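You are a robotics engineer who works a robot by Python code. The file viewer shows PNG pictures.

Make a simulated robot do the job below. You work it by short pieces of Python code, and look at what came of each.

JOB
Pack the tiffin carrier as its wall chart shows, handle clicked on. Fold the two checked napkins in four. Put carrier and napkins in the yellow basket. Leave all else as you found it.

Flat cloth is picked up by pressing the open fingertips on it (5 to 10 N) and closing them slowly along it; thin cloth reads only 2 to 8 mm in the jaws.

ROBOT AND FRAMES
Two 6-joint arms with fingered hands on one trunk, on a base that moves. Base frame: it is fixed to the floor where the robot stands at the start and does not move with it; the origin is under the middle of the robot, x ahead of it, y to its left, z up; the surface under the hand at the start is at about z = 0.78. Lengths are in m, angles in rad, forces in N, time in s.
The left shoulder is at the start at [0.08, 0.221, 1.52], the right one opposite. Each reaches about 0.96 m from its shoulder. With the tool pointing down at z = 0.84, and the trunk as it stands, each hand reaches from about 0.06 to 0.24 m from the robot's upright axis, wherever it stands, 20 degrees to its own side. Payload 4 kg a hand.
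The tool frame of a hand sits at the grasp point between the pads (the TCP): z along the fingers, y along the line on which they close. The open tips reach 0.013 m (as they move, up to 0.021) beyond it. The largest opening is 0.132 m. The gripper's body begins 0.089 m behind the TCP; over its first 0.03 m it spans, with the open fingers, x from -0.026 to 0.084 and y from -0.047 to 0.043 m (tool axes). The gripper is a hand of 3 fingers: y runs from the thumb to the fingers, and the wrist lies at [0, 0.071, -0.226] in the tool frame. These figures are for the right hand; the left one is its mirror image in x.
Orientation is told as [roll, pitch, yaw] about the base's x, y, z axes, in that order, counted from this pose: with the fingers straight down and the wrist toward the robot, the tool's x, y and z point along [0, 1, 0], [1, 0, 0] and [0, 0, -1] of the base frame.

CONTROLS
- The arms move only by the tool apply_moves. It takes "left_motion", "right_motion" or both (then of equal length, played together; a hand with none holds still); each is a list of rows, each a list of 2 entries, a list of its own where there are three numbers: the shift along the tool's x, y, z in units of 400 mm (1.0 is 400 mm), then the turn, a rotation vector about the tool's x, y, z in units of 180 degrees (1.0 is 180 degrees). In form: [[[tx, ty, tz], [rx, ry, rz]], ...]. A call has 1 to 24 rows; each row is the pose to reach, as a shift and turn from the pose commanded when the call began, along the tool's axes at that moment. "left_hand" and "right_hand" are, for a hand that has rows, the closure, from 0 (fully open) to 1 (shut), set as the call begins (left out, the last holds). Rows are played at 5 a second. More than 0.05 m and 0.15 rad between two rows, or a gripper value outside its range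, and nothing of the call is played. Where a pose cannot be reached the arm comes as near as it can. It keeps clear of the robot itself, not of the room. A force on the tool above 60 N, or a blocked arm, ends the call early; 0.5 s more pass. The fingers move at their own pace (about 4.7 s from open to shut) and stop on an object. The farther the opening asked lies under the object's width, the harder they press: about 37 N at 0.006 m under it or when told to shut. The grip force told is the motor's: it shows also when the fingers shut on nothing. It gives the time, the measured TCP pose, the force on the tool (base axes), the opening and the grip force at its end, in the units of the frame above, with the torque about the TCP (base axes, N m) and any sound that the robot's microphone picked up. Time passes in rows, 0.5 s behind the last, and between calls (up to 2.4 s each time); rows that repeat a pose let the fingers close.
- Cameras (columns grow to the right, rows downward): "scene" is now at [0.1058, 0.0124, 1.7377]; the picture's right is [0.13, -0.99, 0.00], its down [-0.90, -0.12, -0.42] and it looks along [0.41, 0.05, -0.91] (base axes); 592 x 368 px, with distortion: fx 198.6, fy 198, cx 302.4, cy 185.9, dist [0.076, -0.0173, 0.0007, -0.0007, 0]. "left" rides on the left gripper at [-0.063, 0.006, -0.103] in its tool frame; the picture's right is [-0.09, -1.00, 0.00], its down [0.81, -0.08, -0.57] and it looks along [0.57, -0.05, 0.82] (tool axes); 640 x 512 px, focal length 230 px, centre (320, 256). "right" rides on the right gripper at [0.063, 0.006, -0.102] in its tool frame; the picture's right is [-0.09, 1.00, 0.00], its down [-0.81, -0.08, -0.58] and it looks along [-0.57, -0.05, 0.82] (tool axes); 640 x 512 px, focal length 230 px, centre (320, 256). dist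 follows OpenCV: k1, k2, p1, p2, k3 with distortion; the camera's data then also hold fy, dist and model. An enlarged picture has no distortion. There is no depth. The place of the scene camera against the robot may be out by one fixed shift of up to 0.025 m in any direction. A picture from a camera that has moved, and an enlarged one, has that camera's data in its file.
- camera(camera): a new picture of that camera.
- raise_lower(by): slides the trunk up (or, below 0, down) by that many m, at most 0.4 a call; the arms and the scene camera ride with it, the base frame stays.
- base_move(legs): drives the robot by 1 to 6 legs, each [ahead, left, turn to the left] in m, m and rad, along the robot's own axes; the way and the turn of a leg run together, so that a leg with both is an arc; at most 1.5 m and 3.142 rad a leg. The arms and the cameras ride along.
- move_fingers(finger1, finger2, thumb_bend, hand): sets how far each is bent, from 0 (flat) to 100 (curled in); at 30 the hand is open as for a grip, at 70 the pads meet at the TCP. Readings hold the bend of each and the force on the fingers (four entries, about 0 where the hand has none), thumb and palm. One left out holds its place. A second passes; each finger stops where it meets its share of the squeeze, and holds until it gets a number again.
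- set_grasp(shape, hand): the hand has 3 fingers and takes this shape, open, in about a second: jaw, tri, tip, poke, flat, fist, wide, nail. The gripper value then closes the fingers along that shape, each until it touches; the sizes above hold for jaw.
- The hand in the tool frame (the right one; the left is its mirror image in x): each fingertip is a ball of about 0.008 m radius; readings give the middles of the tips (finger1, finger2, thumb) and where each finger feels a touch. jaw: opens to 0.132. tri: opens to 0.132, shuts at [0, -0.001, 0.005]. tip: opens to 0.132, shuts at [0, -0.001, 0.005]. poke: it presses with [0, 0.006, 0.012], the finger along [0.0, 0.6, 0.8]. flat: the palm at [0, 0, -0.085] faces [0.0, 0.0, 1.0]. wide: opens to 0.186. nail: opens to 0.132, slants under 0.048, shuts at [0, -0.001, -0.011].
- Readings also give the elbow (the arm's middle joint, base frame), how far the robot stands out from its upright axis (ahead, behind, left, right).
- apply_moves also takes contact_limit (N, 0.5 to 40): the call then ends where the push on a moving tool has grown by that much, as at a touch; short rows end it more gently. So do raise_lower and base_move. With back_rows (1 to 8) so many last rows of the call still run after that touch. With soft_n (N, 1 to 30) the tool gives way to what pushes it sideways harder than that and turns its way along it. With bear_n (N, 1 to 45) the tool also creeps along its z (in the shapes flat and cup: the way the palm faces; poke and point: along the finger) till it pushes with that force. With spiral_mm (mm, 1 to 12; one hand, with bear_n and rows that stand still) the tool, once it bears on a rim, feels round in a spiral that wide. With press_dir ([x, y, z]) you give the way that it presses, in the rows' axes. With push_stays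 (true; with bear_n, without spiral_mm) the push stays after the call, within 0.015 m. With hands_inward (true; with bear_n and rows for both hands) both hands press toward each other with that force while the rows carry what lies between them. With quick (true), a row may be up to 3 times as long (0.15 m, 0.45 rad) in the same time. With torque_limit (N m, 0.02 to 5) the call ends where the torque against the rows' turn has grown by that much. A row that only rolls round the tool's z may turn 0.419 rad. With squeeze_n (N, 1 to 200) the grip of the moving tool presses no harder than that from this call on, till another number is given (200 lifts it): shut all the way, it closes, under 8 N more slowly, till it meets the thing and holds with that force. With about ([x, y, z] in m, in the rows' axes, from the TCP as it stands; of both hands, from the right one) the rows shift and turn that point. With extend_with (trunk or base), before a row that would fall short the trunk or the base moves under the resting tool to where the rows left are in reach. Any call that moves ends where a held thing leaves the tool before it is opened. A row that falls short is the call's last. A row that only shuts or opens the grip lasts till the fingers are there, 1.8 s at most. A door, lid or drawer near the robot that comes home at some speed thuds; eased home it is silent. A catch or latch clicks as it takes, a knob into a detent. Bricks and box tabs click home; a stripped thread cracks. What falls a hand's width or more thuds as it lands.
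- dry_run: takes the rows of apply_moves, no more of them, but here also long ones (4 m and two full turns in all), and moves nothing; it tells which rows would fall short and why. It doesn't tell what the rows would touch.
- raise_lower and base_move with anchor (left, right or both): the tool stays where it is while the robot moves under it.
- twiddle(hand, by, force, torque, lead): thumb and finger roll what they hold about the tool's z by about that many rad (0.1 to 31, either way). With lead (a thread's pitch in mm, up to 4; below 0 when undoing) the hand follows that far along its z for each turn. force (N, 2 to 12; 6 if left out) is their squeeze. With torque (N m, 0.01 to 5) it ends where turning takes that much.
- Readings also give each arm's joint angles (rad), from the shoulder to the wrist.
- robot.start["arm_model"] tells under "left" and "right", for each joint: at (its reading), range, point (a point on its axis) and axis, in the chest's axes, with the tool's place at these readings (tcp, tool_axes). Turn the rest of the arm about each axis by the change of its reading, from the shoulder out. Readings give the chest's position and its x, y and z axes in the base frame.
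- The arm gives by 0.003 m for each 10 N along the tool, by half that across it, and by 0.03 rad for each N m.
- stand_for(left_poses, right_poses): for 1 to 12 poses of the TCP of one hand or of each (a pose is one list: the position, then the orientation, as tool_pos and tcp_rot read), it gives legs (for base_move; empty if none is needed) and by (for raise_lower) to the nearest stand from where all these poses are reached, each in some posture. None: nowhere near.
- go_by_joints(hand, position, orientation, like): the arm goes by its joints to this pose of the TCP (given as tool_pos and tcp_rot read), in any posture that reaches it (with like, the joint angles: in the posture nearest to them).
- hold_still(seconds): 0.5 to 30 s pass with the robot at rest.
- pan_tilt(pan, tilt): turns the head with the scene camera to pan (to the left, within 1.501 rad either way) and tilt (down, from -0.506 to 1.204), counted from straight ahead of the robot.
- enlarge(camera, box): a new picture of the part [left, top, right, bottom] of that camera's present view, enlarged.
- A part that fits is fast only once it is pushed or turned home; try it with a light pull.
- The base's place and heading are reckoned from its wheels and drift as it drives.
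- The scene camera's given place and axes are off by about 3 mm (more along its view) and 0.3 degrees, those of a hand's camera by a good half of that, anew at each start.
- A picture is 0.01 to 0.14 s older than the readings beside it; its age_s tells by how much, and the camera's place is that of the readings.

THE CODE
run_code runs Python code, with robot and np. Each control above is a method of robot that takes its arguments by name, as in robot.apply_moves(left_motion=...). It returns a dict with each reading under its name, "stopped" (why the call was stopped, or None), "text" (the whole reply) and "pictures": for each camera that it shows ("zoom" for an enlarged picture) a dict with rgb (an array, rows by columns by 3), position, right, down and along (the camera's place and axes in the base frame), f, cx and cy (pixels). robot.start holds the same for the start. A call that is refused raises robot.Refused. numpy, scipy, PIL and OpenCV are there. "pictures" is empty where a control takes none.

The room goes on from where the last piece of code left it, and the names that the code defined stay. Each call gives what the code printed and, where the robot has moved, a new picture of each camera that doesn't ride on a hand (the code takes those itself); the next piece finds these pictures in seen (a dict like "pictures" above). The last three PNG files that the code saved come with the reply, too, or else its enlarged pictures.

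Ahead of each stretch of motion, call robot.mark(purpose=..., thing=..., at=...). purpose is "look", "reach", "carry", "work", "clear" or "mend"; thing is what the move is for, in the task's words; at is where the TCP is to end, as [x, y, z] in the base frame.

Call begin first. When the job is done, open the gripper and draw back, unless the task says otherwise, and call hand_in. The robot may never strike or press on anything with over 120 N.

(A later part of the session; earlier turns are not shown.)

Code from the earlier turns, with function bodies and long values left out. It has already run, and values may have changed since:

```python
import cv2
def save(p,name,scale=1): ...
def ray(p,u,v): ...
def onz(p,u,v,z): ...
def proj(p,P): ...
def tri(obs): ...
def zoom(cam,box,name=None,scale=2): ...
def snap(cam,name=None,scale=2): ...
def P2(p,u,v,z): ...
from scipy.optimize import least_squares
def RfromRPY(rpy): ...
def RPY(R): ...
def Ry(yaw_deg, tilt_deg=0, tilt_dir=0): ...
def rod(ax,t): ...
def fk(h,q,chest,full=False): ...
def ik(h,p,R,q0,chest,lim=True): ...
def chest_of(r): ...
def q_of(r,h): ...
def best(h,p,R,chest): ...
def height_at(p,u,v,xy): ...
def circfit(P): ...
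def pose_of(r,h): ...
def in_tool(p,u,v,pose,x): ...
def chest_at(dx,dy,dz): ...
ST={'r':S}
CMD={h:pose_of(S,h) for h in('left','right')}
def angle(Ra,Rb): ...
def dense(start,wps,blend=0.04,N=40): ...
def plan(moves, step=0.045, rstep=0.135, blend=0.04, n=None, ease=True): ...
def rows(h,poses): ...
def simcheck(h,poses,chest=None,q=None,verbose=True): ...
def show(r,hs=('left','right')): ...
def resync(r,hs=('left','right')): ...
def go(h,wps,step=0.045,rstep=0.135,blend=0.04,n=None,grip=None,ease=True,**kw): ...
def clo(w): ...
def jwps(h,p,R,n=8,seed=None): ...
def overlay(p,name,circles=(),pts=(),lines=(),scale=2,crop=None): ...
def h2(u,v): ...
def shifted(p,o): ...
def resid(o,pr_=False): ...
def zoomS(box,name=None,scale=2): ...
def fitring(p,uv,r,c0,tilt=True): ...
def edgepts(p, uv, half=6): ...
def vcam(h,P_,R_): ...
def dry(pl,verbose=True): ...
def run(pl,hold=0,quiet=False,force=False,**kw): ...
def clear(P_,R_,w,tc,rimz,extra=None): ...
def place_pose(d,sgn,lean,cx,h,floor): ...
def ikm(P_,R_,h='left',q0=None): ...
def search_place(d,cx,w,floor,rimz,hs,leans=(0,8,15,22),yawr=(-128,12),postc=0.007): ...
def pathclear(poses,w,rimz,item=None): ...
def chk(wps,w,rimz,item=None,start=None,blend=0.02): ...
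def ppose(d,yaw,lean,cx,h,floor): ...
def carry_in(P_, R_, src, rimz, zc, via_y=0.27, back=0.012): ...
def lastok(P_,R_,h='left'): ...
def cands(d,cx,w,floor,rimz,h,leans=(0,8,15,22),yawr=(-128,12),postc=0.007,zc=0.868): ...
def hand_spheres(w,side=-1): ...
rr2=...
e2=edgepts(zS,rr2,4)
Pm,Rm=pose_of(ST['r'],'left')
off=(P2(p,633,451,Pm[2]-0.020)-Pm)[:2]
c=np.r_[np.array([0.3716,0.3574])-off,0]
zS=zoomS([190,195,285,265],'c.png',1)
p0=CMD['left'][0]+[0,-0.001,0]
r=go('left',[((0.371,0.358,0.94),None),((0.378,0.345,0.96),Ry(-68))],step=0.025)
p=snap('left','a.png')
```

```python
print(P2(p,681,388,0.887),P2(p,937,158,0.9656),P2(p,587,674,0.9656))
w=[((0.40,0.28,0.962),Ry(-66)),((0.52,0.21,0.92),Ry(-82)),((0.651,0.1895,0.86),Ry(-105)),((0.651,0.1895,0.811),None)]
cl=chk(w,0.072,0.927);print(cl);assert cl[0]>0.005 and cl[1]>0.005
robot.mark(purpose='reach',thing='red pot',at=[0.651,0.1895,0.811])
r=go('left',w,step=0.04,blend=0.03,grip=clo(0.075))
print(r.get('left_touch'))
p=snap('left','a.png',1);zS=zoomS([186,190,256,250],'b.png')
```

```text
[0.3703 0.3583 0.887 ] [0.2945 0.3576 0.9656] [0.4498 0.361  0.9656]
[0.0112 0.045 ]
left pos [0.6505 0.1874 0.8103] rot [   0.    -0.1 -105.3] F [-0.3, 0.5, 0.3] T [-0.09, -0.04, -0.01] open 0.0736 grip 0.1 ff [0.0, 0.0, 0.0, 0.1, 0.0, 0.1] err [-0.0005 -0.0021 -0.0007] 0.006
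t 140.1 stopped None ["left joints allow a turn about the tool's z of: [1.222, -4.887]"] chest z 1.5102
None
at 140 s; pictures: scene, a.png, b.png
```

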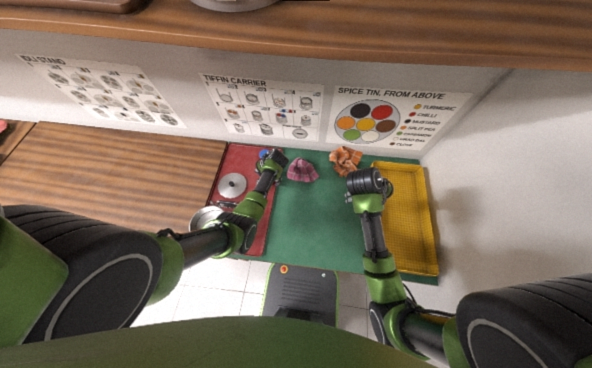

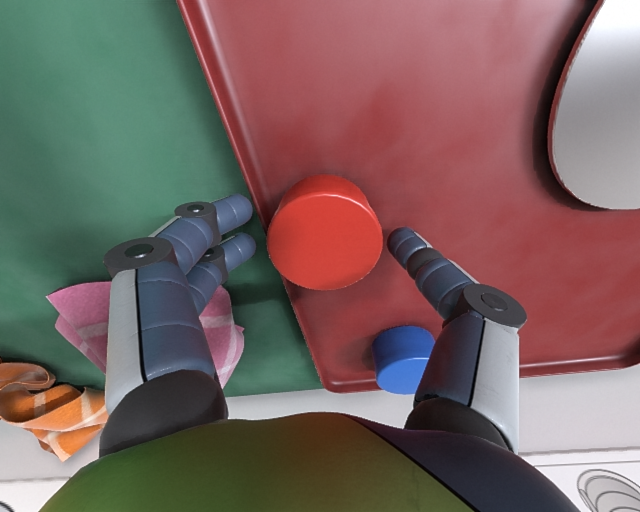

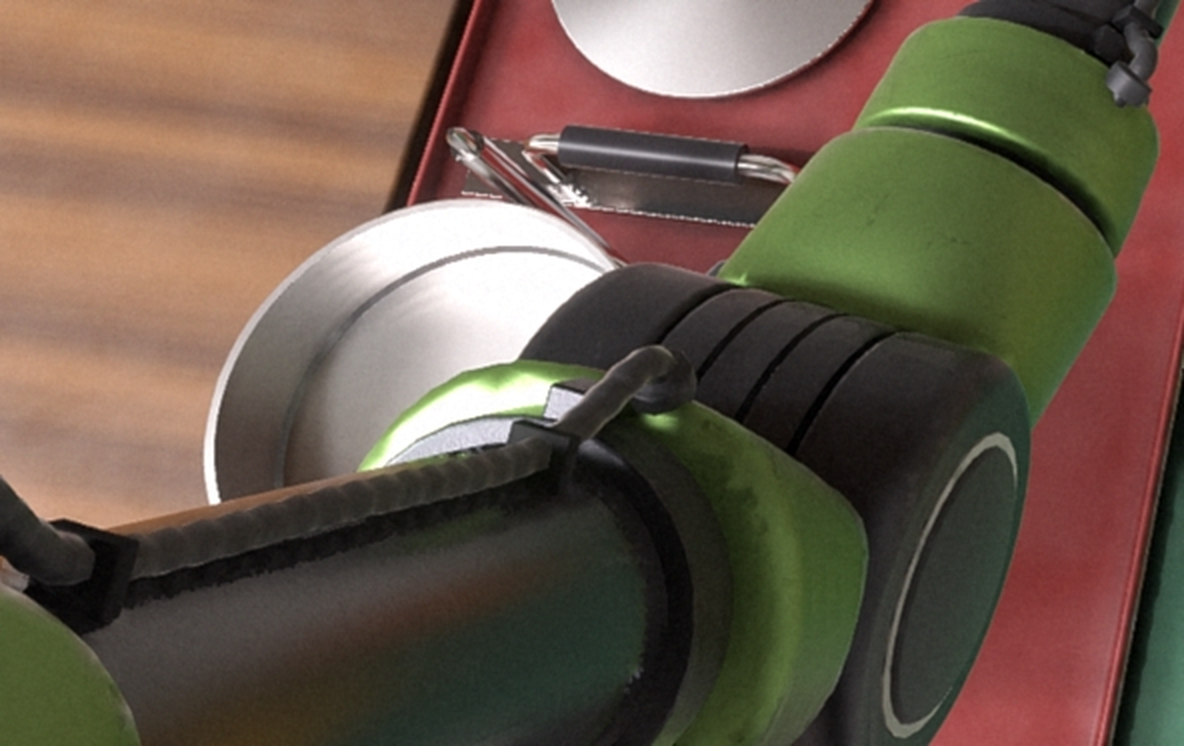

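```python
resync(ST['r'],['left'])
r=go('left',[((0.6510,0.1895,0.811),Ry(-105))],n=5,grip=1.0,squeeze_n=6)
print(r['left_fingertips'],r.get('left_touch'))
TC=np.array([0.3705,0.3582])
d,yaw,lean,h,cx=182,-80,14,0.033,0.0305
P_,R_=ppose(d,yaw,lean,cx,h,0.887)
w=[((0.645,0.192,0.85),None),((0.48,0.225,0.955),Ry(-78)),((0.39,0.275,0.976),Ry(-70,6,d)),((0.36,0.355,0.972),Ry(-75,lean*0.8,d)),(P_+[0.005,0,0.025],R_),(P_,R_)]
print(np.round(clear(P_,R_,0.062,TC,0.927),4),chk(w,0.055,0.927,(0.0295,0.022)),dry(plan({'left':w},step=0.035,blend=0.02)))
```

```text
left pos [0.651  0.1893 0.8115] rot [  -0.1   -0.2 -104.9] F [0.2, 0.4, 0.0] T [-0.06, 0.05, 0.01] open 0.0523 grip 6.1 ff [2.2, 3.1, 0.0, 0.0, 5.5, 0.0] err [ 0.     -0.0002  0.0005] 0.004
t 142.3 stopped None ["left joints allow a turn about the tool's z of: [1.222, -4.887]"] chest z 1.5102
[[-0.0118, 0.0348, 0.0055], [0.0121, 0.0345, 0.005], [0.0003, -0.0337, 0.0036]] [[-0.0088, 0.0287, 0.0056], [0.0093, 0.0294, 0.0054], [0.001, -0.0274, 0.0033]]
[0.0028 0.0413] [0.0047 0.0394 0.0031] True
at 142 s; pictures: scene
```

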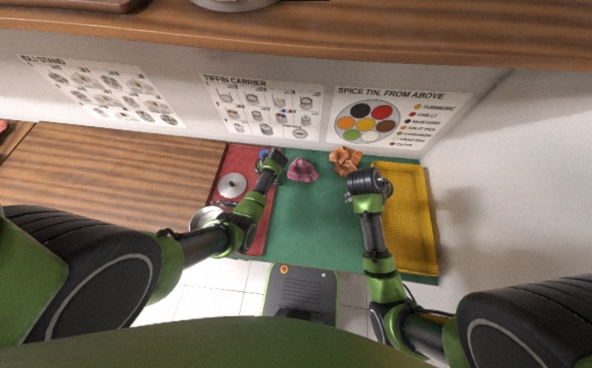

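```python
d,yaw,lean,h,cx=182,-80,12,0.031,0.0308
P_,R_=ppose(d,yaw,lean,cx,h,0.887)
w=[((0.645,0.192,0.85),None),((0.48,0.225,0.958),Ry(-78)),((0.39,0.275,0.977),Ry(-70,6,d)),((0.355,0.356,0.972),Ry(-75,lean*0.8,d))]
robot.mark(purpose='carry',thing='red pot',at=P_.tolist())
r=go('left',w,step=0.035,blend=0.02);resync(r,['left'])
assert r['left_grasp_force']>3
r=go('left',[(P_+[0.005,0,0.025],R_),(P_,R_)],step=0.02)
print(r.get('left_touch'))
assert np.linalg.norm(r['left_force'])<5
robot.mark(purpose='clear',thing='red pot',at=[0.365,0.35,0.962])
r=go('left',[(P_,None)],n=2,grip=clo(0.062))
print(r.get('left_touch'))
r=go('left',[(P_+[0.004,0,0.025],R_),((0.362,0.35,0.964),Ry(-74,8,d))],step=0.025)
p=snap('left','a.png')
```

```text
left pos [0.3547 0.3563 0.9731] rot [ -9.6   2.1 -75.2] F [0.7, 0.0, -0.2] T [0.01, 0.11, 0.02] open 0.0523 grip 6.3 ff [2.2, 3.0, 0.0, 0.1, 5.4, 0.1] err [-0.0003  0.0003  0.0011] 0.004
t 145.7 stopped None ["left joints allow a turn about the tool's z of: [0.175, -0.349]"] chest z 1.5102
left pos [0.3405 0.357  0.9226] rot [-11.8   1.8 -80.2] F [1.2, 1.0, 0.4] T [-0.14, 0.16, 0.09] open 0.0523 grip 6.1 ff [2.4, 3.0, 0.0, 0.0, 5.4, 0.1] err [-0.0003 -0.0002 -0.0003] 0.003
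t 146.9 stopped None ["left joints allow a turn about the tool's z of: [0.0, -0.524]"] chest z 1.5102
[[-0.0094, 0.0287, 0.0053], [0.0085, 0.0284, 0.0047], [0.0013, -0.0271, 0.0035]]
left pos [0.3405 0.357  0.923 ] rot [-11.7   1.8 -80.2] F [1.1, 1.1, 1.3] T [-0.16, 0.13, 0.09] open 0.0611 grip 0.0 ff [0.0, 0.0, 0.0, 0.1, 0.1, 0.1] err [-0.0003 -0.0002  0.0001] 0.004
t 148.2 stopped None ["left joints allow a turn about the tool's z of: [0.0, -0.524]"] chest z 1.5102
None
left pos [0.3619 0.35   0.9634] rot [ -7.8   2.  -74.1] F [0.1, 0.0, 0.3] T [0.0, 0.02, 0.01] open 0.0614 grip 0.1 ff [0.0, 0.1, 0.0, 0.0, 0.0, 0.1] err [-0.0001  0.     -0.0006] 0.002
t 149.3 stopped None ["left joints allow a turn about the tool's z of: [0.175, -0.349]"] chest z 1.5102
at 149 s; pictures: scene, a.png
```

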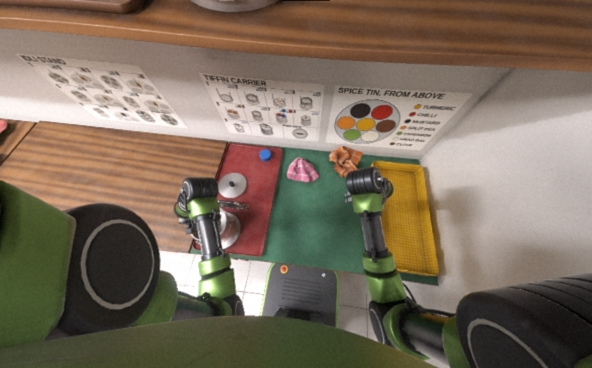

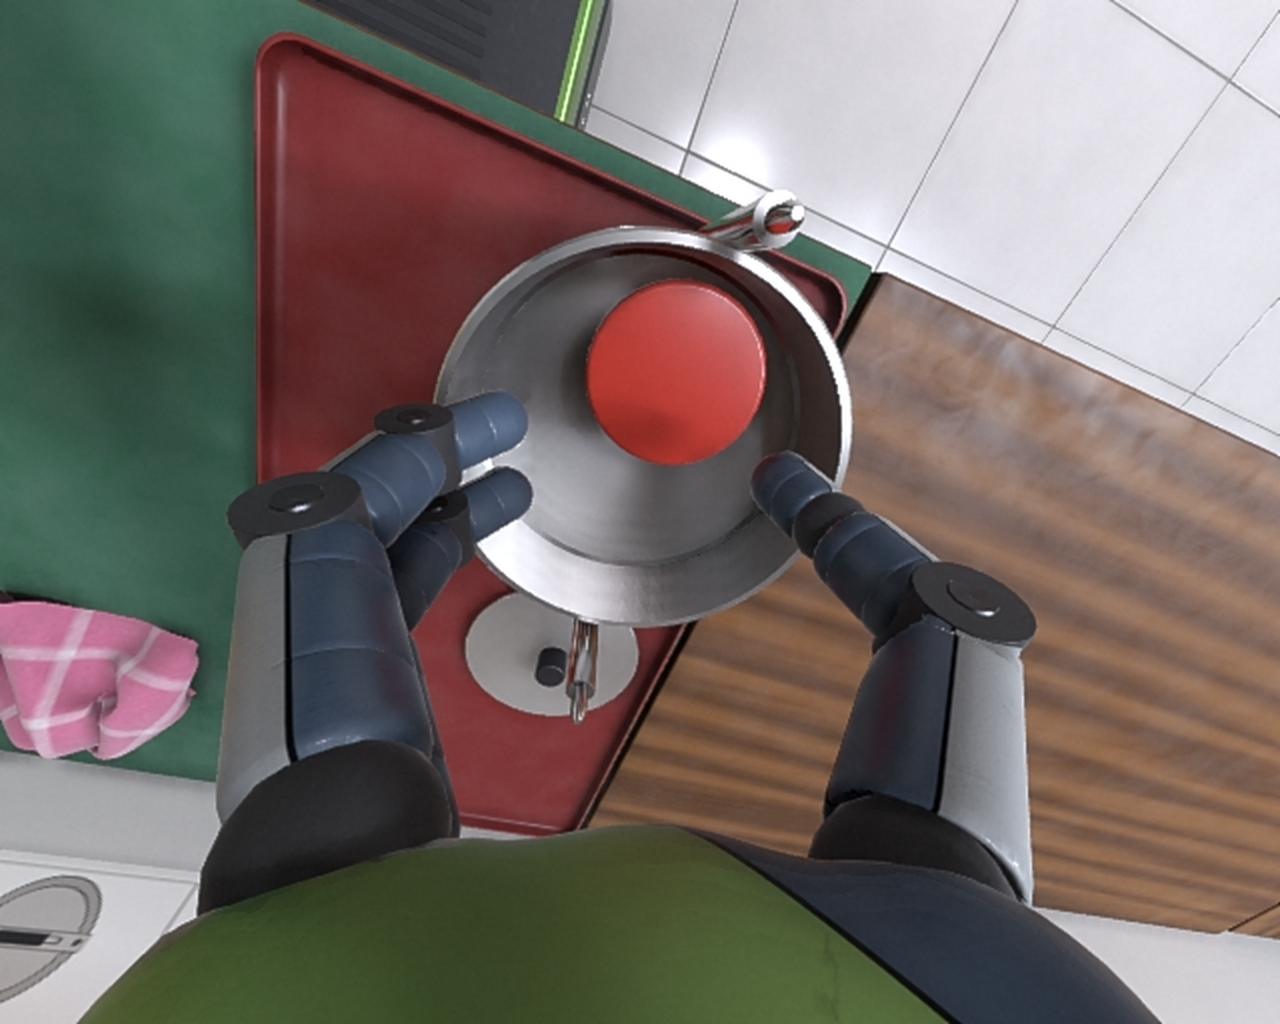

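```python
rr=[(434,400),(460,325),(530,260),(630,226),(700,232),(780,275),(835,345),(854,420),(838,485),(795,560),(720,612),(640,627),(560,616),(490,572)]
x,e=fitring(p,rr,0.0705,[0.37,0.36,0.927],False);print(x,e)
print('red',circfit([P2(p,u,v,0.917) for u,v in [(586,370),(612,308),(678,279),(740,305),(767,370),(740,437),(675,465),(612,437)]]))
for yaw,lean in((-150,0),(-160,0),(-150,4),(-140,6),(-125,8),(-110,12)):
    w=[((0.385,0.28,0.964),Ry(-70)),((0.55,0.235,0.93),Ry(-95)),((0.775,0.2416,0.865),Ry(yaw,lean,5)),((0.7932,0.2416,0.84),None),((0.7932,0.2416,0.811),None)]
    pl=plan({'left':w});print(yaw,lean,dry(pl,False),simcheck('left',pl['left'],verbose=False))
```

```text
[0.3695 0.3563 0.927  0.     0.    ] 0.0010479113752312752
red (array([0.3398, 0.3571]), np.float64(0.03020260236669219), np.float64(0.0006672088304304526))
-150 0 True (array([ 0.0507,  0.7527,  0.2112, -0.7661, -0.4328, -2.0494]), np.float64(0.0025104729612855253), np.float64(0.158273207012825))
-160 0 True (array([ 0.0715,  0.7042,  0.3061, -0.4969, -0.3754, -2.4586]), np.float64(0.00015314017113250838), np.float64(0.1618074206534199))
-150 4 True (array([ 0.0493,  0.6144,  0.462 , -0.7088, -0.469 , -2.1147]), np.float64(4.8499203117441883e-05), np.float64(0.15824312011041197))
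-140 6 True (array([ 0.0291,  0.6193,  0.4447, -0.8714, -0.553 , -1.8088]), np.float64(5.5857219810542696e-05), np.float64(0.1597386497947988))
-125 8 True (array([ 0.0042,  0.7305,  0.22  , -1.061 , -0.6557, -1.3651]), np.float64(0.0001985274528206393), np.float64(0.158551770554882))
-110 12 True (array([-0.0136,  0.7483,  0.178 , -1.074 , -0.7819, -1.0893]), np.float64(0.0026801563448488382), np.float64(0.14307107506125438))
at 149 s; pictures: scene
```

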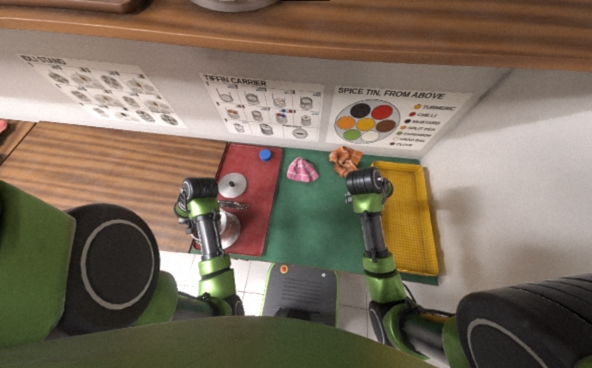

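```python
w=[((0.385,0.28,0.964),Ry(-70)),((0.55,0.235,0.93),Ry(-98)),((0.775,0.2416,0.865),Ry(-152,2,5)),((0.7932,0.2416,0.845),None)]
print(chk(w,0.075,0.927))
robot.mark(purpose='reach',thing='blue pot',at=[0.7932,0.2416,0.811])
r=go('left',w,step=0.04,blend=0.03,grip=clo(0.075));resync(r,['left'])
p=snap('left','a.png',1);zS=zoomS([186,190,256,250],'b.png')
r=go('left',[((0.7932,0.2416,0.811),Ry(-152,2,5))],step=0.02)
print(r.get('left_touch'))
p=snap('left','c.png',1)
```

```text
[0.0139 0.0317]
left pos [0.7944 0.2425 0.8456] rot [   0.7    2.  -151.8] F [-0.5, 0.4, 1.5] T [-0.07, -0.03, 0.02] open 0.0736 grip 0.1 ff [0.0, 0.0, 0.1, 0.0, 0.0, 0.0] err [0.0012 0.0009 0.0006] 0.005
t 152.8 stopped None ["left joints allow a turn about the tool's z of: [0.175, -0.698]"] chest z 1.5102
left pos [0.7936 0.2417 0.8104] rot [   1.     1.7 -152.1] F [-0.3, 0.4, 0.3] T [-0.07, -0.03, 0.0] open 0.0736 grip 0.1 ff [0.0, 0.1, 0.1, 0.0, 0.1, 0.0] err [ 0.0004  0.0001 -0.0006] 0.005
t 154.4 stopped None ["left joints allow a turn about the tool's z of: [0.349, -0.175]"] chest z 1.5102
None
at 154 s; pictures: scene, a.png, b.png, c.png
```

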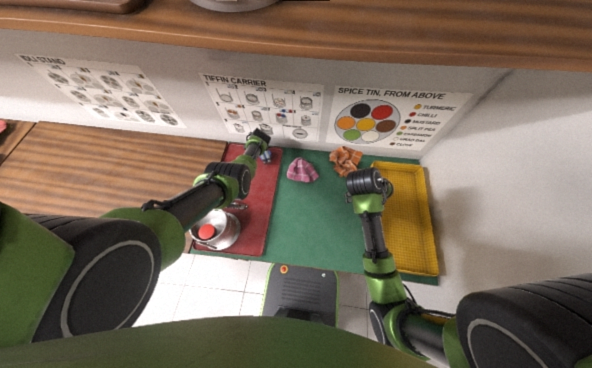

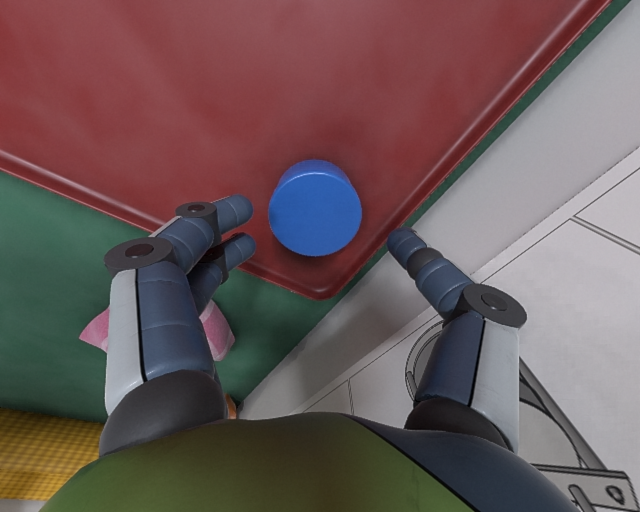

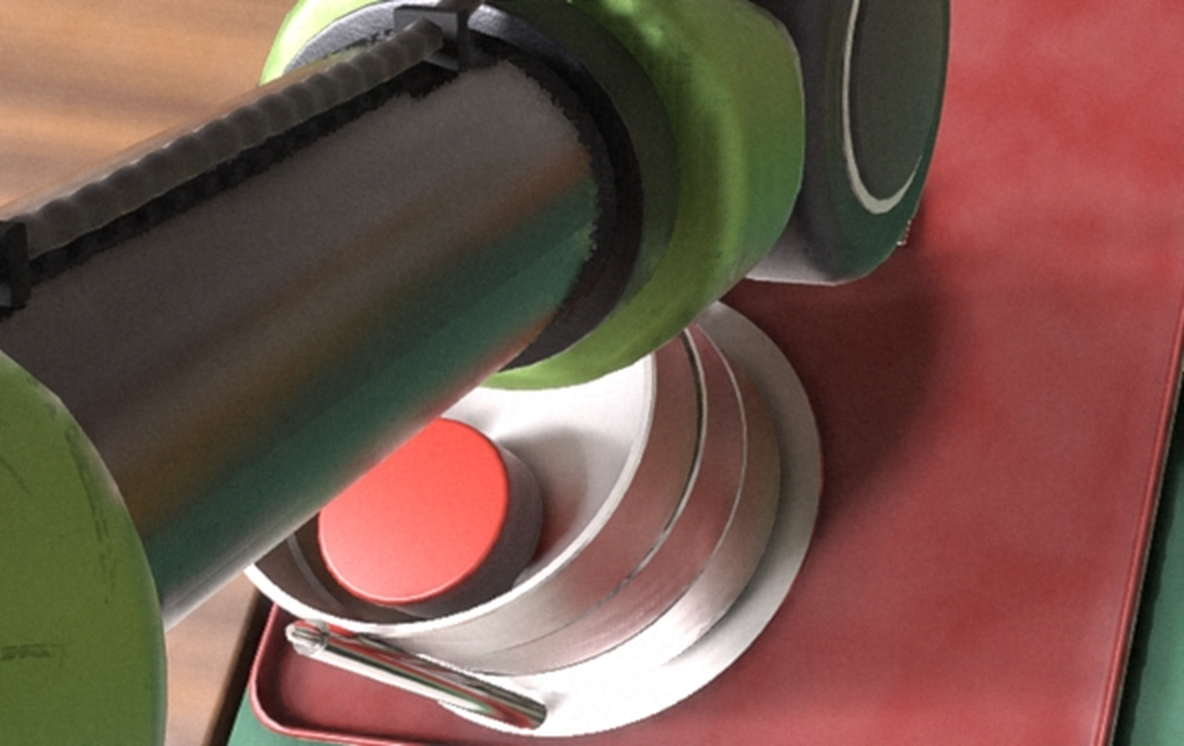

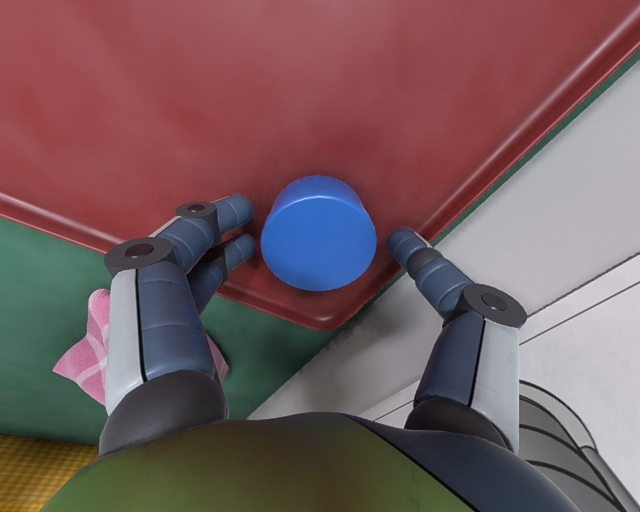

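```python
r=go('left',[(CMD['left'][0],None)],n=5,grip=1.0,squeeze_n=6)
print(r['left_fingertips'],r.get('left_touch'))
TC=np.array([0.3698,0.3575])
for d,yaw,lean,cx,h in((4,-92,0,0.031,0.035),(8,-87,0,0.031,0.035),(12,-83,0,0.031,0.035),(16,-78,0,0.031,0.035)):
    P_,R_=ppose(d,yaw,lean,cx,h,0.887)
    w=[((0.785,0.2416,0.85),None),((0.58,0.24,0.95),Ry(-105)),((0.43,0.27,0.975),Ry(-70)),((0.403,0.358,0.97),Ry(yaw+6)),(P_+[0.002,0,0.022],R_),(P_,R_)]
    print(d,np.round(clear(P_,R_,0.062,TC,0.927),4),chk(w,0.055,0.927,(0.0295,0.022)),dry(plan({'left':w},step=0.035,blend=0.02)))
```

```text
left pos [0.7931 0.2417 0.8104] rot [   0.9    1.7 -152.1] F [0.1, 0.4, -0.1] T [-0.06, 0.01, 0.01] open 0.052 grip 5.7 ff [2.9, 2.7, 0.1, 0.0, 5.5, 0.1] err [-0.0001  0.0001 -0.0006] 0.004
t 157.3 stopped None ["left joints allow a turn about the tool's z of: [0.349, -0.175]"] chest z 1.5102
[[-0.0123, 0.0334, 0.0044], [0.0123, 0.0346, 0.0049], [0.0002, -0.0339, 0.0041]] [[-0.0096, 0.0288, 0.0053], [0.0086, 0.0292, 0.0051], [0.0, -0.0281, 0.0016]]
4 [0.0006 0.0416] [0.0024 0.0288 0.0051] True
8 [0.0002 0.0372] [0.002  0.0304 0.0051] True
12 [0.0002 0.0333] [0.002  0.0297 0.0052] True
16 [-0.0001  0.0288] [0.0017 0.0259 0.0053] True
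at 157 s; pictures: scene
```

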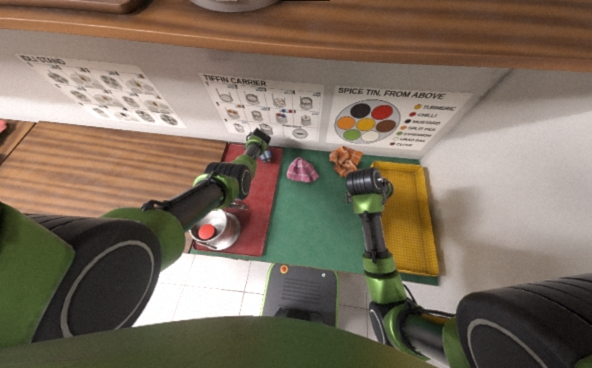

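```python
d,yaw,lean,cx,h=2,-92,0,0.0308,0.034
P_,R_=ppose(d,yaw,lean,cx,h,0.887)
w=[((0.785,0.2416,0.85),None),((0.58,0.24,0.95),Ry(-105)),((0.43,0.27,0.975),Ry(-70)),((0.403,0.358,0.968),Ry(yaw+6))]
robot.mark(purpose='carry',thing='blue pot',at=P_.tolist())
r=go('left',w,step=0.04,blend=0.02);resync(r,['left'])
assert r['left_grasp_force']>3
r=go('left',[(P_+[0.0025,0,0.02],R_),(P_,R_)],step=0.012)
print(r.get('left_touch'))
p=snap('left','a.png')
```

```text
left pos [0.4028 0.3591 0.9669] rot [  0.1  -0.1 -86. ] F [-0.3, -0.5, -0.2] T [0.07, -0.05, 0.0] open 0.052 grip 6.2 ff [2.8, 2.8, 0.0, 0.1, 5.7, 0.1] err [-0.0002  0.0011 -0.0011] 0.003
t 161.5 stopped None ["left joints allow a turn about the tool's z of: [0.175, -0.698]"] chest z 1.5102
left pos [0.4005 0.3579 0.9266] rot [ -0.1  -0.1 -91.8] F [0.0, 0.8, 0.3] T [-0.12, 0.01, 0.02] open 0.052 grip 5.7 ff [2.9, 2.9, 0.1, 0.0, 5.7, 0.0] err [-0.0001 -0.0007  0.0006] 0.005
t 163.0 stopped None ["left joints allow a turn about the tool's z of: [0.0, -0.873]"] chest z 1.5102
[[-0.009, 0.0284, 0.0048], [0.0096, 0.0289, 0.0051], [0.0, -0.0282, 0.002]]
at 163 s; pictures: scene, a.png
```

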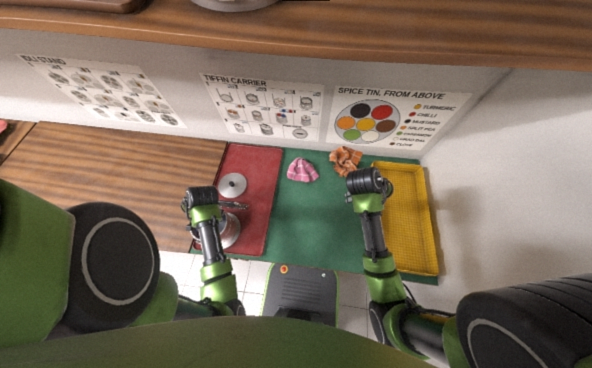

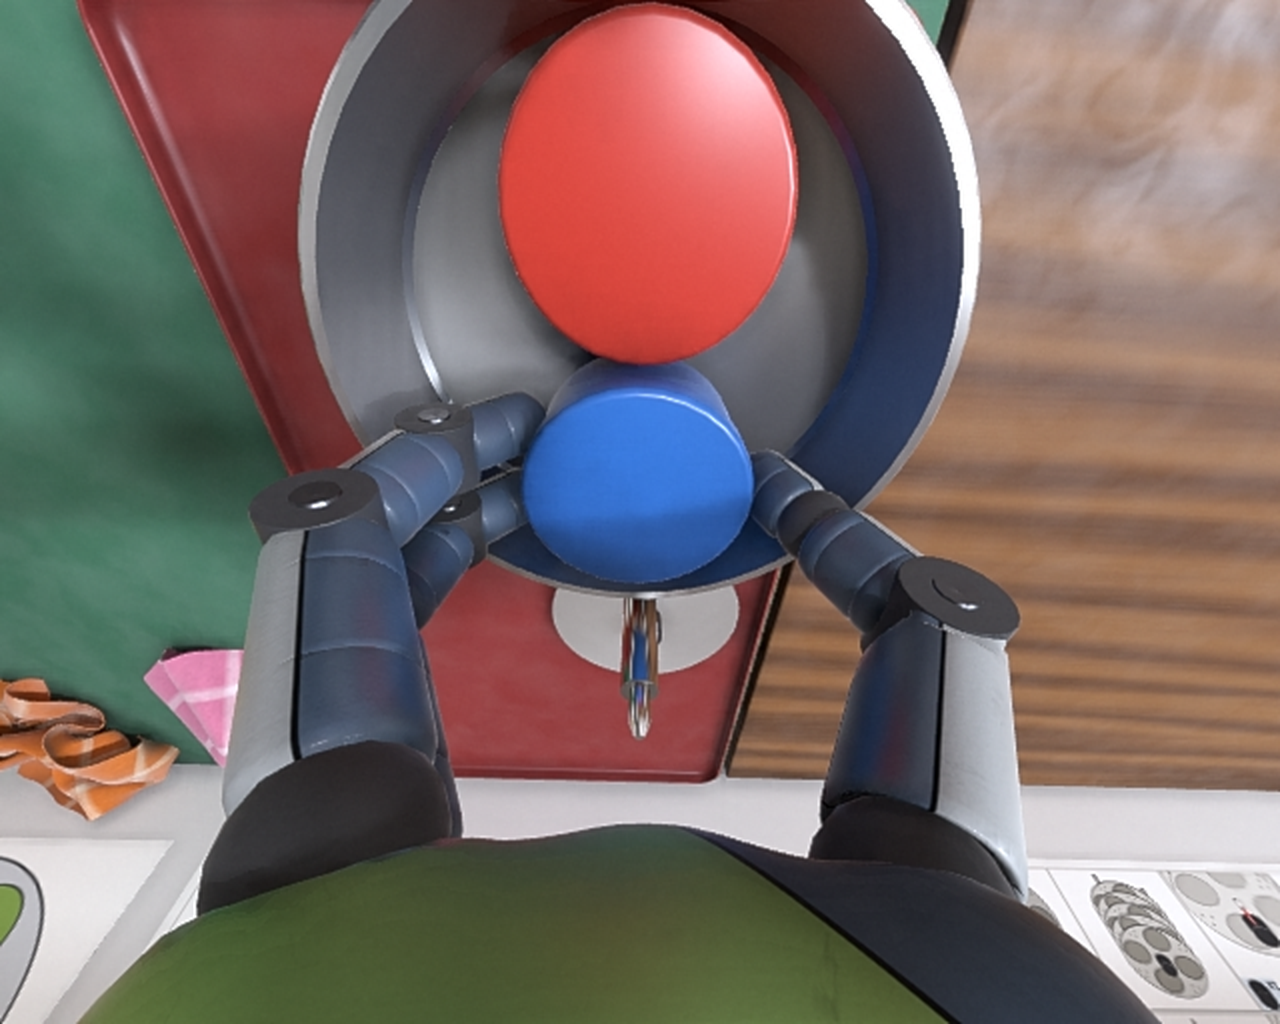

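```python
robot.mark(purpose='clear',thing='blue pot',at=[0.40,0.352,0.962])
r=go('left',[(P_,None)],n=2,grip=clo(0.061))
print(r.get('left_touch'))
r=go('left',[((0.399,0.357,0.95),Ry(-90)),((0.40,0.352,0.975),Ry(-86))],step=0.025)
pP=snap('left','a.png')
w=[((0.42,0.352,1.0),None),((0.50,0.362,0.995),Ry(-92)),((0.595,0.372,0.91),Ry(-100)),((0.6012,0.372,0.85),None)]
cl=chk(w,0.06,0.927);print(cl);assert cl[0]>0.005 and cl[1]>0.008
robot.mark(purpose='reach',thing='lid knob',at=[0.6012,0.372,0.808])
r=go('left',w,step=0.04,blend=0.03,grip=clo(0.045));resync(r,['left'])
p=snap('left','b.png');zS=zoomS([176,190,256,256],'c.png')
```

```text
left pos [0.4005 0.3579 0.9266] rot [ -0.1  -0.1 -91.8] F [0.1, 0.9, 0.9] T [-0.14, 0.01, 0.01] open 0.0603 grip 0.0 ff [0.0, 0.1, 0.0, 0.1, 0.1, 0.0] err [-0.0001 -0.0007  0.0006] 0.005
t 164.2 stopped None ["left joints allow a turn about the tool's z of: [0.0, -0.873]"] chest z 1.5102
None
left pos [0.4002 0.3515 0.9756] rot [  0.    0.1 -86.1] F [0.1, 0.7, 0.7] T [-0.13, 0.02, 0.0] open 0.0603 grip 0.1 ff [0.1, 0.0, 0.1, 0.0, 0.1, 0.0] err [ 0.0002 -0.0005  0.0006] 0.003
t 165.4 stopped None ["left joints allow a turn about the tool's z of: [0.175, -0.698]"] chest z 1.5102
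[0.0354 0.0316]
left pos [0.6015 0.3713 0.8502] rot [   0.     0.2 -100. ] F [0.1, 0.4, 0.4] T [-0.06, 0.02, 0.02] open 0.0445 grip 0.2 ff [0.0, 0.1, 0.0, 0.0, 0.0, 0.0] err [ 0.0003 -0.0007  0.0002] 0.004
t 167.7 stopped None ["left joints allow a turn about the tool's z of: [0.873, -1.745]"] chest z 1.5102
at 168 s; pictures: scene, a.png, b.png, c.png
```

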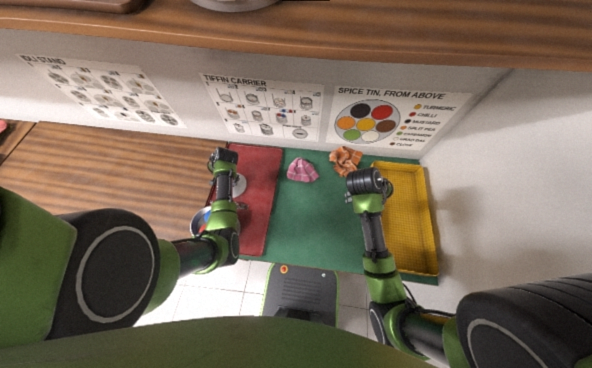

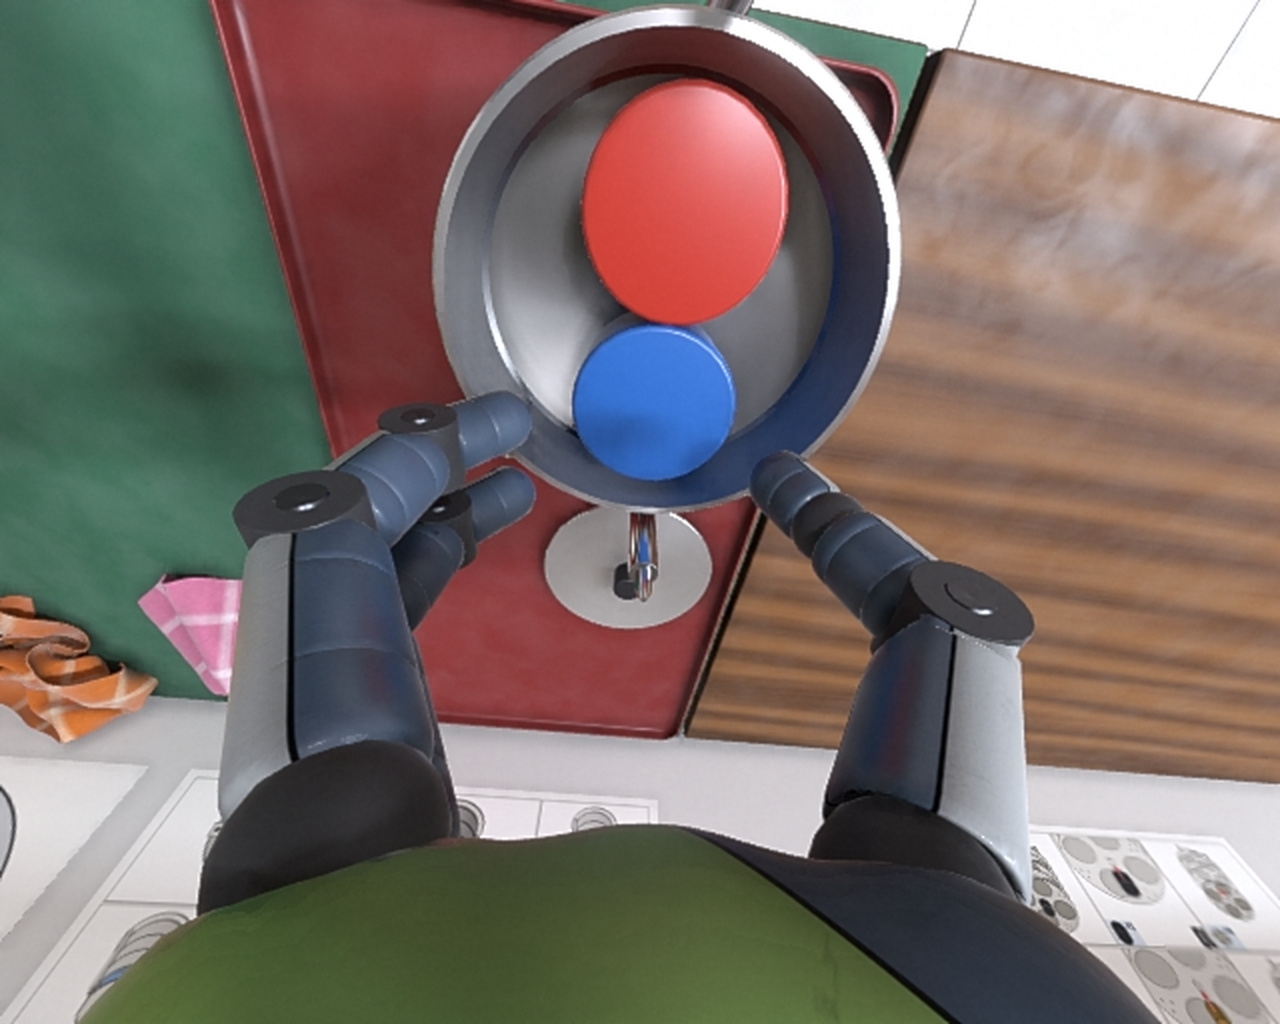

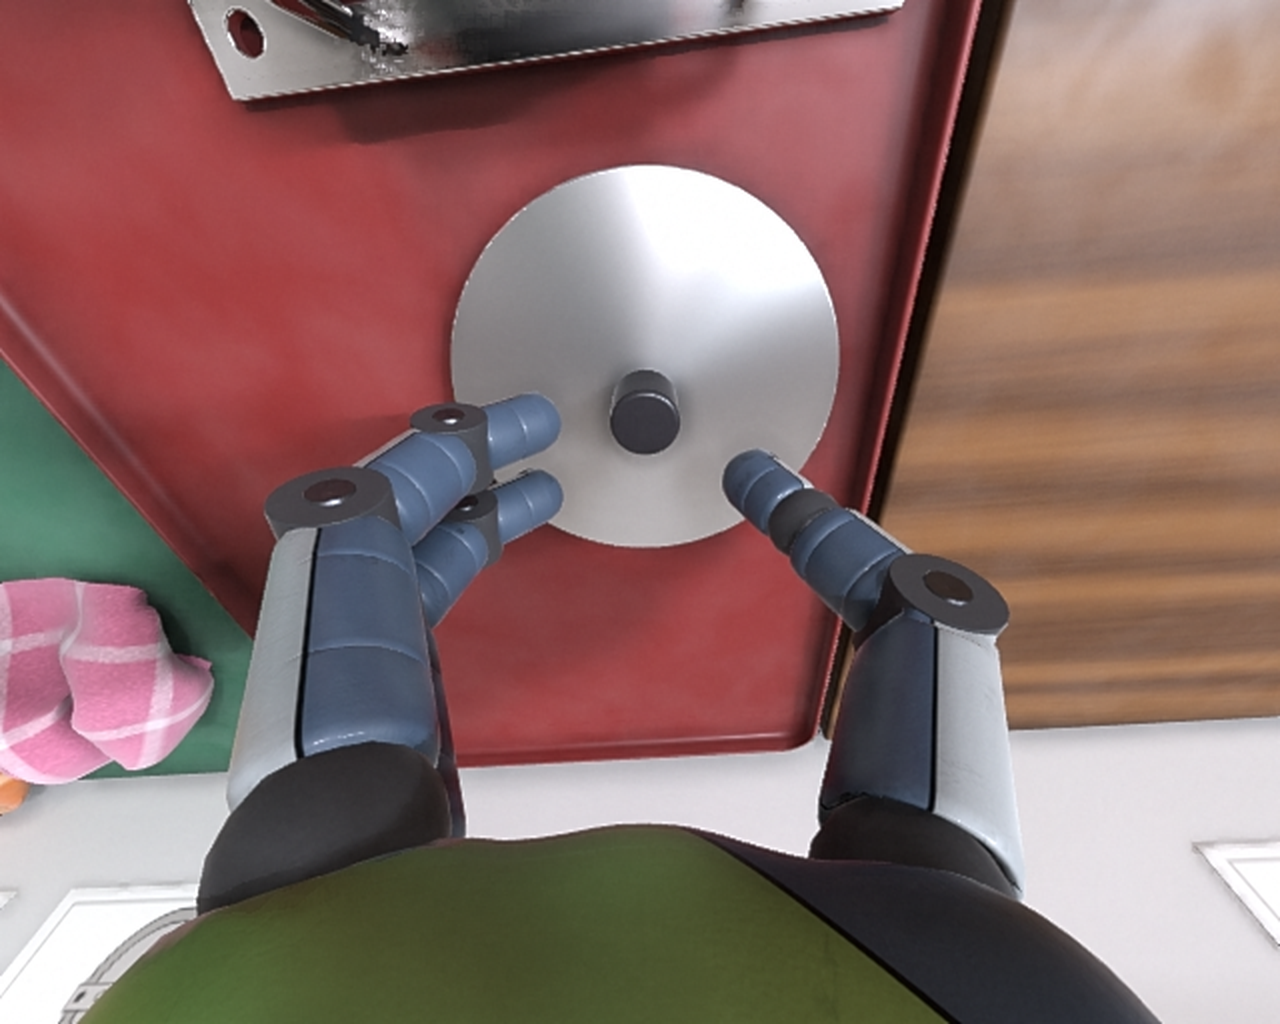

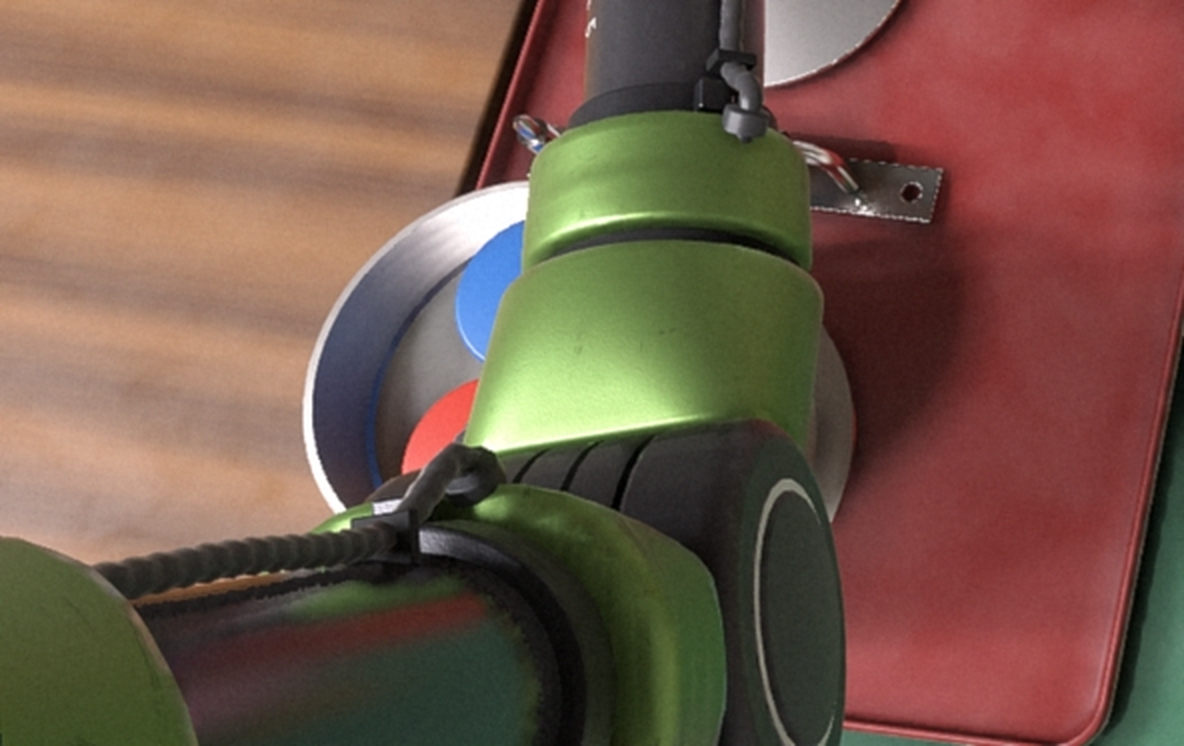

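```python
rr=[(450,355),(470,275),(530,203),(590,173),(645,165),(720,181),(790,235),(828,295),(840,355),(828,425),(730,527),(690,542),(640,547),(575,535)]
x,e=fitring(p,edgepts(p,rr,4),0.0705,[0.6,0.372,0.79],False);print(x,e)
print('knob top',height_at(p,645,422,x[:2]),'r',np.linalg.norm(P2(p,610,420,0.812)-P2(p,680,420,0.812))/2)
rr=[(432,265),(450,170),(510,75),(590,20),(670,4),(770,25),(845,95),(890,180),(902,260),(885,340),(825,440),(740,497),(660,513),(590,505),(520,465),(460,385)]
xt,e=fitring(pP,edgepts(pP,rr,4),0.0705,[0.37,0.357,0.927],False);print('tin3',xt,e, 'postA',P2(pP,645,598,0.9656))
print('hole',P2(p,245,32,0.787),'corners',P2(p,233,98,0.787),P2(p,900,6,0.787))
robot.mark(purpose='reach',thing='lid knob',at=[x[0],x[1],0.808])
r=go('left',[((x[0],x[1],0.808),Ry(-100))],step=0.02)
print(r.get('left_touch'))
r=go('left',[(CMD['left'][0],None)],n=6,grip=1.0,squeeze_n=15)
print(r['left_fingertips'],r.get('left_touch'))
p=snap('left','b.png',1)
```

```text
[0.6026 0.3725 0.7878 0.     0.    ] 0.0004124398970735549
knob top [0.6026 0.3728 0.8072] r 0.01145022559155273
tin3 [0.3715 0.3544 0.9266 0.     0.    ] 0.0015316144561534212 postA [0.4503 0.3612 0.9656]
hole [0.4974 0.2791 0.787 ] corners [0.5092 0.2687 0.787 ] [0.506  0.4437 0.787 ]
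left pos [0.602  0.3721 0.8079] rot [  0.   -0.4 -99.9] F [-0.1, 0.9, 0.5] T [-0.16, -0.02, 0.01] open 0.0445 grip 0.0 ff [0.1, 0.1, 0.0, 0.0, 0.1, 0.0] err [-0.0006 -0.0004 -0.0001] 0.007
t 169.0 stopped None ["left joints allow a turn about the tool's z of: [0.873, -5.236]"] chest z 1.5102
None
left pos [0.6019 0.3723 0.8076] rot [  0.   -0.4 -99.9] F [-0.5, 1.0, 1.0] T [-0.19, -0.06, 0.01] open 0.0164 grip 15.2 ff [7.5, 7.2, 0.1, 0.0, 15.3, 0.0] err [-0.0007 -0.0002 -0.0004] 0.007
t 171.8 stopped None ["left joints allow a turn about the tool's z of: [0.873, -5.236]"] chest z 1.5102
[[-0.0115, 0.0151, 0.0053], [0.0115, 0.0149, 0.0052], [0.0007, -0.0156, 0.0026]] [[-0.0079, 0.0106, 0.0053], [0.0085, 0.0104, 0.0046], [0.0, -0.0102, 0.0036]]
at 172 s; pictures: scene, b.png
```

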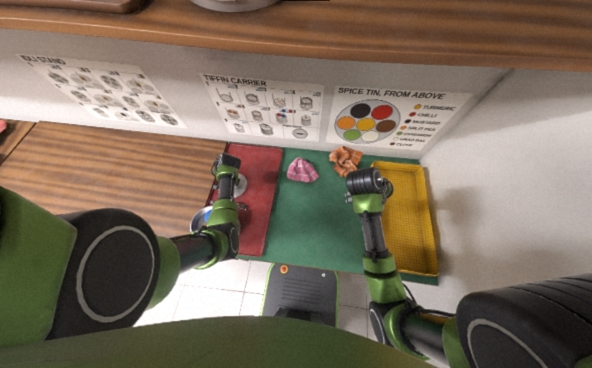

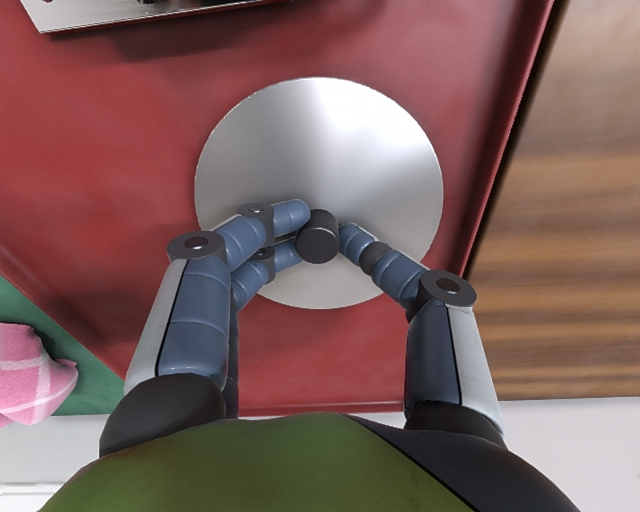

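```python
def densefit(p,c,r_,arcs=None,half=5,tilt=False,show_=None):
    x=np.array(c,float)
    for it in range(2):
        a=np.radians(np.arange(0,360,4.0));X=np.c_[x[0]+r_*np.cos(a),x[1]+r_*np.sin(a),np.full(len(a),x[2])]
        uv=proj(p,X);uv2=proj(p,np.c_[x[0]+1.05*r_*np.cos(a),x[1]+1.05*r_*np.sin(a),np.full(len(a),x[2])])
        g=cv2.GaussianBlur(p['rgb'].astype(np.float32),(0,0),0.6);H,W=g.shape[:2];pts=[]
        for q,q2 in zip(uv,uv2):
            if not(3<q[0]<W-3 and 3<q[1]<H-3): continue
            n=(q2-q)/np.linalg.norm(q2-q);s=np.arange(-half,half+.01,0.25)
            v=cv2.remap(g,(q[0]+s*n[0]).astype(np.float32)[None],(q[1]+s*n[1]).astype(np.float32)[None],cv2.INTER_LINEAR)[0]
            gr=np.linalg.norm(np.gradient(v,axis=0),axis=1)
            pk=[i for i in range(1,len(s)-1) if gr[i]>=gr[i-1] and gr[i]>=gr[i+1] and gr[i]>0.4*gr.max() and gr[i]>3]
            if pk: pts.append(q+s[pk[-1]]*n)
        def f(y):
            n=np.array([y[3],y[4],1.0]) if tilt else np.array([0,0,1.]);out=[]
            for u,v in pts:
                o,d=ray(p,u,v);Xx=o+d*((y[:3]-o)@n)/(d@n);out.append(np.linalg.norm(Xx-y[:3])-r_)
            return np.r_[out,1e-3*y[3:]]
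        s_=least_squares(f,np.r_[x[:3],0,0],loss='cauchy',f_scale=0.0004);x=s_.x[:3];half=max(2,half/2)
    return s_.x,int((np.abs(s_.fun)<0.0005).sum()),len(pts)
print(densefit(pP,xt[:3],0.0705),densefit(pP,xt[:3],0.0705,tilt=True))
print('scene',circfit([P2(zS,u,v,0.927) for u,v in [(525,181),(470,191),(410,224),(350,282),(315,345),(303,410),(310,465),(335,512)]]),'postA',P2(zS,518,123,0.9656))
```

```text
(array([0.3716, 0.3542, 0.9272, 0.    , 0.    ]), 68, 78) (array([0.3718, 0.3543, 0.9274, 0.0106, 0.0031]), 73, 78)
scene (array([0.3719, 0.3553]), np.float64(0.0707235188091394), np.float64(0.0006086310411547585)) postA [0.45   0.361  0.9656]
at 172 s; pictures: none, as the robot has not moved
```

```python
resync(ST['r'],['left'])
robot.mark(purpose='carry',thing='lid',at=[0.3716,0.3548,0.948])
r=go('left',[((0.60,0.372,0.85),None),((0.565,0.366,1.0),Ry(-92)),((0.42,0.357,1.008),Ry(-72)),((0.3716,0.355,1.0),Ry(-66))],step=0.04,blend=0.03)
resync(r,['left']);print(r.get('left_touch'))
p=snap('left','b.png',1)
Pm=CMD['left'][0]
xl=densefit(p,Pm+[0,0,-0.02],0.0705,tilt=True);print(xl,xl[0][:3]-Pm)
```

```text
left pos [0.3718 0.3546 1.0007] rot [  0.1   0.  -66.2] F [0.1, 0.2, -0.3] T [-0.03, 0.02, 0.02] open 0.0164 grip 15.0 ff [7.4, 7.3, 0.0, 0.1, 15.2, 0.0] err [ 0.0002 -0.0004  0.0007] 0.004
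t 174.5 stopped None ["left joints allow a turn about the tool's z of: [0.175, -0.349]"] chest z 1.5102
[[-0.0076, 0.0109, 0.0049], [0.0088, 0.0112, 0.0049], [-0.0006, -0.0097, 0.0042]]
(array([ 0.3729,  0.3541,  0.9819,  0.0041, -0.0102]), 63, 73) [ 0.0011 -0.0005 -0.0188]
at 175 s; pictures: scene, b.png
```

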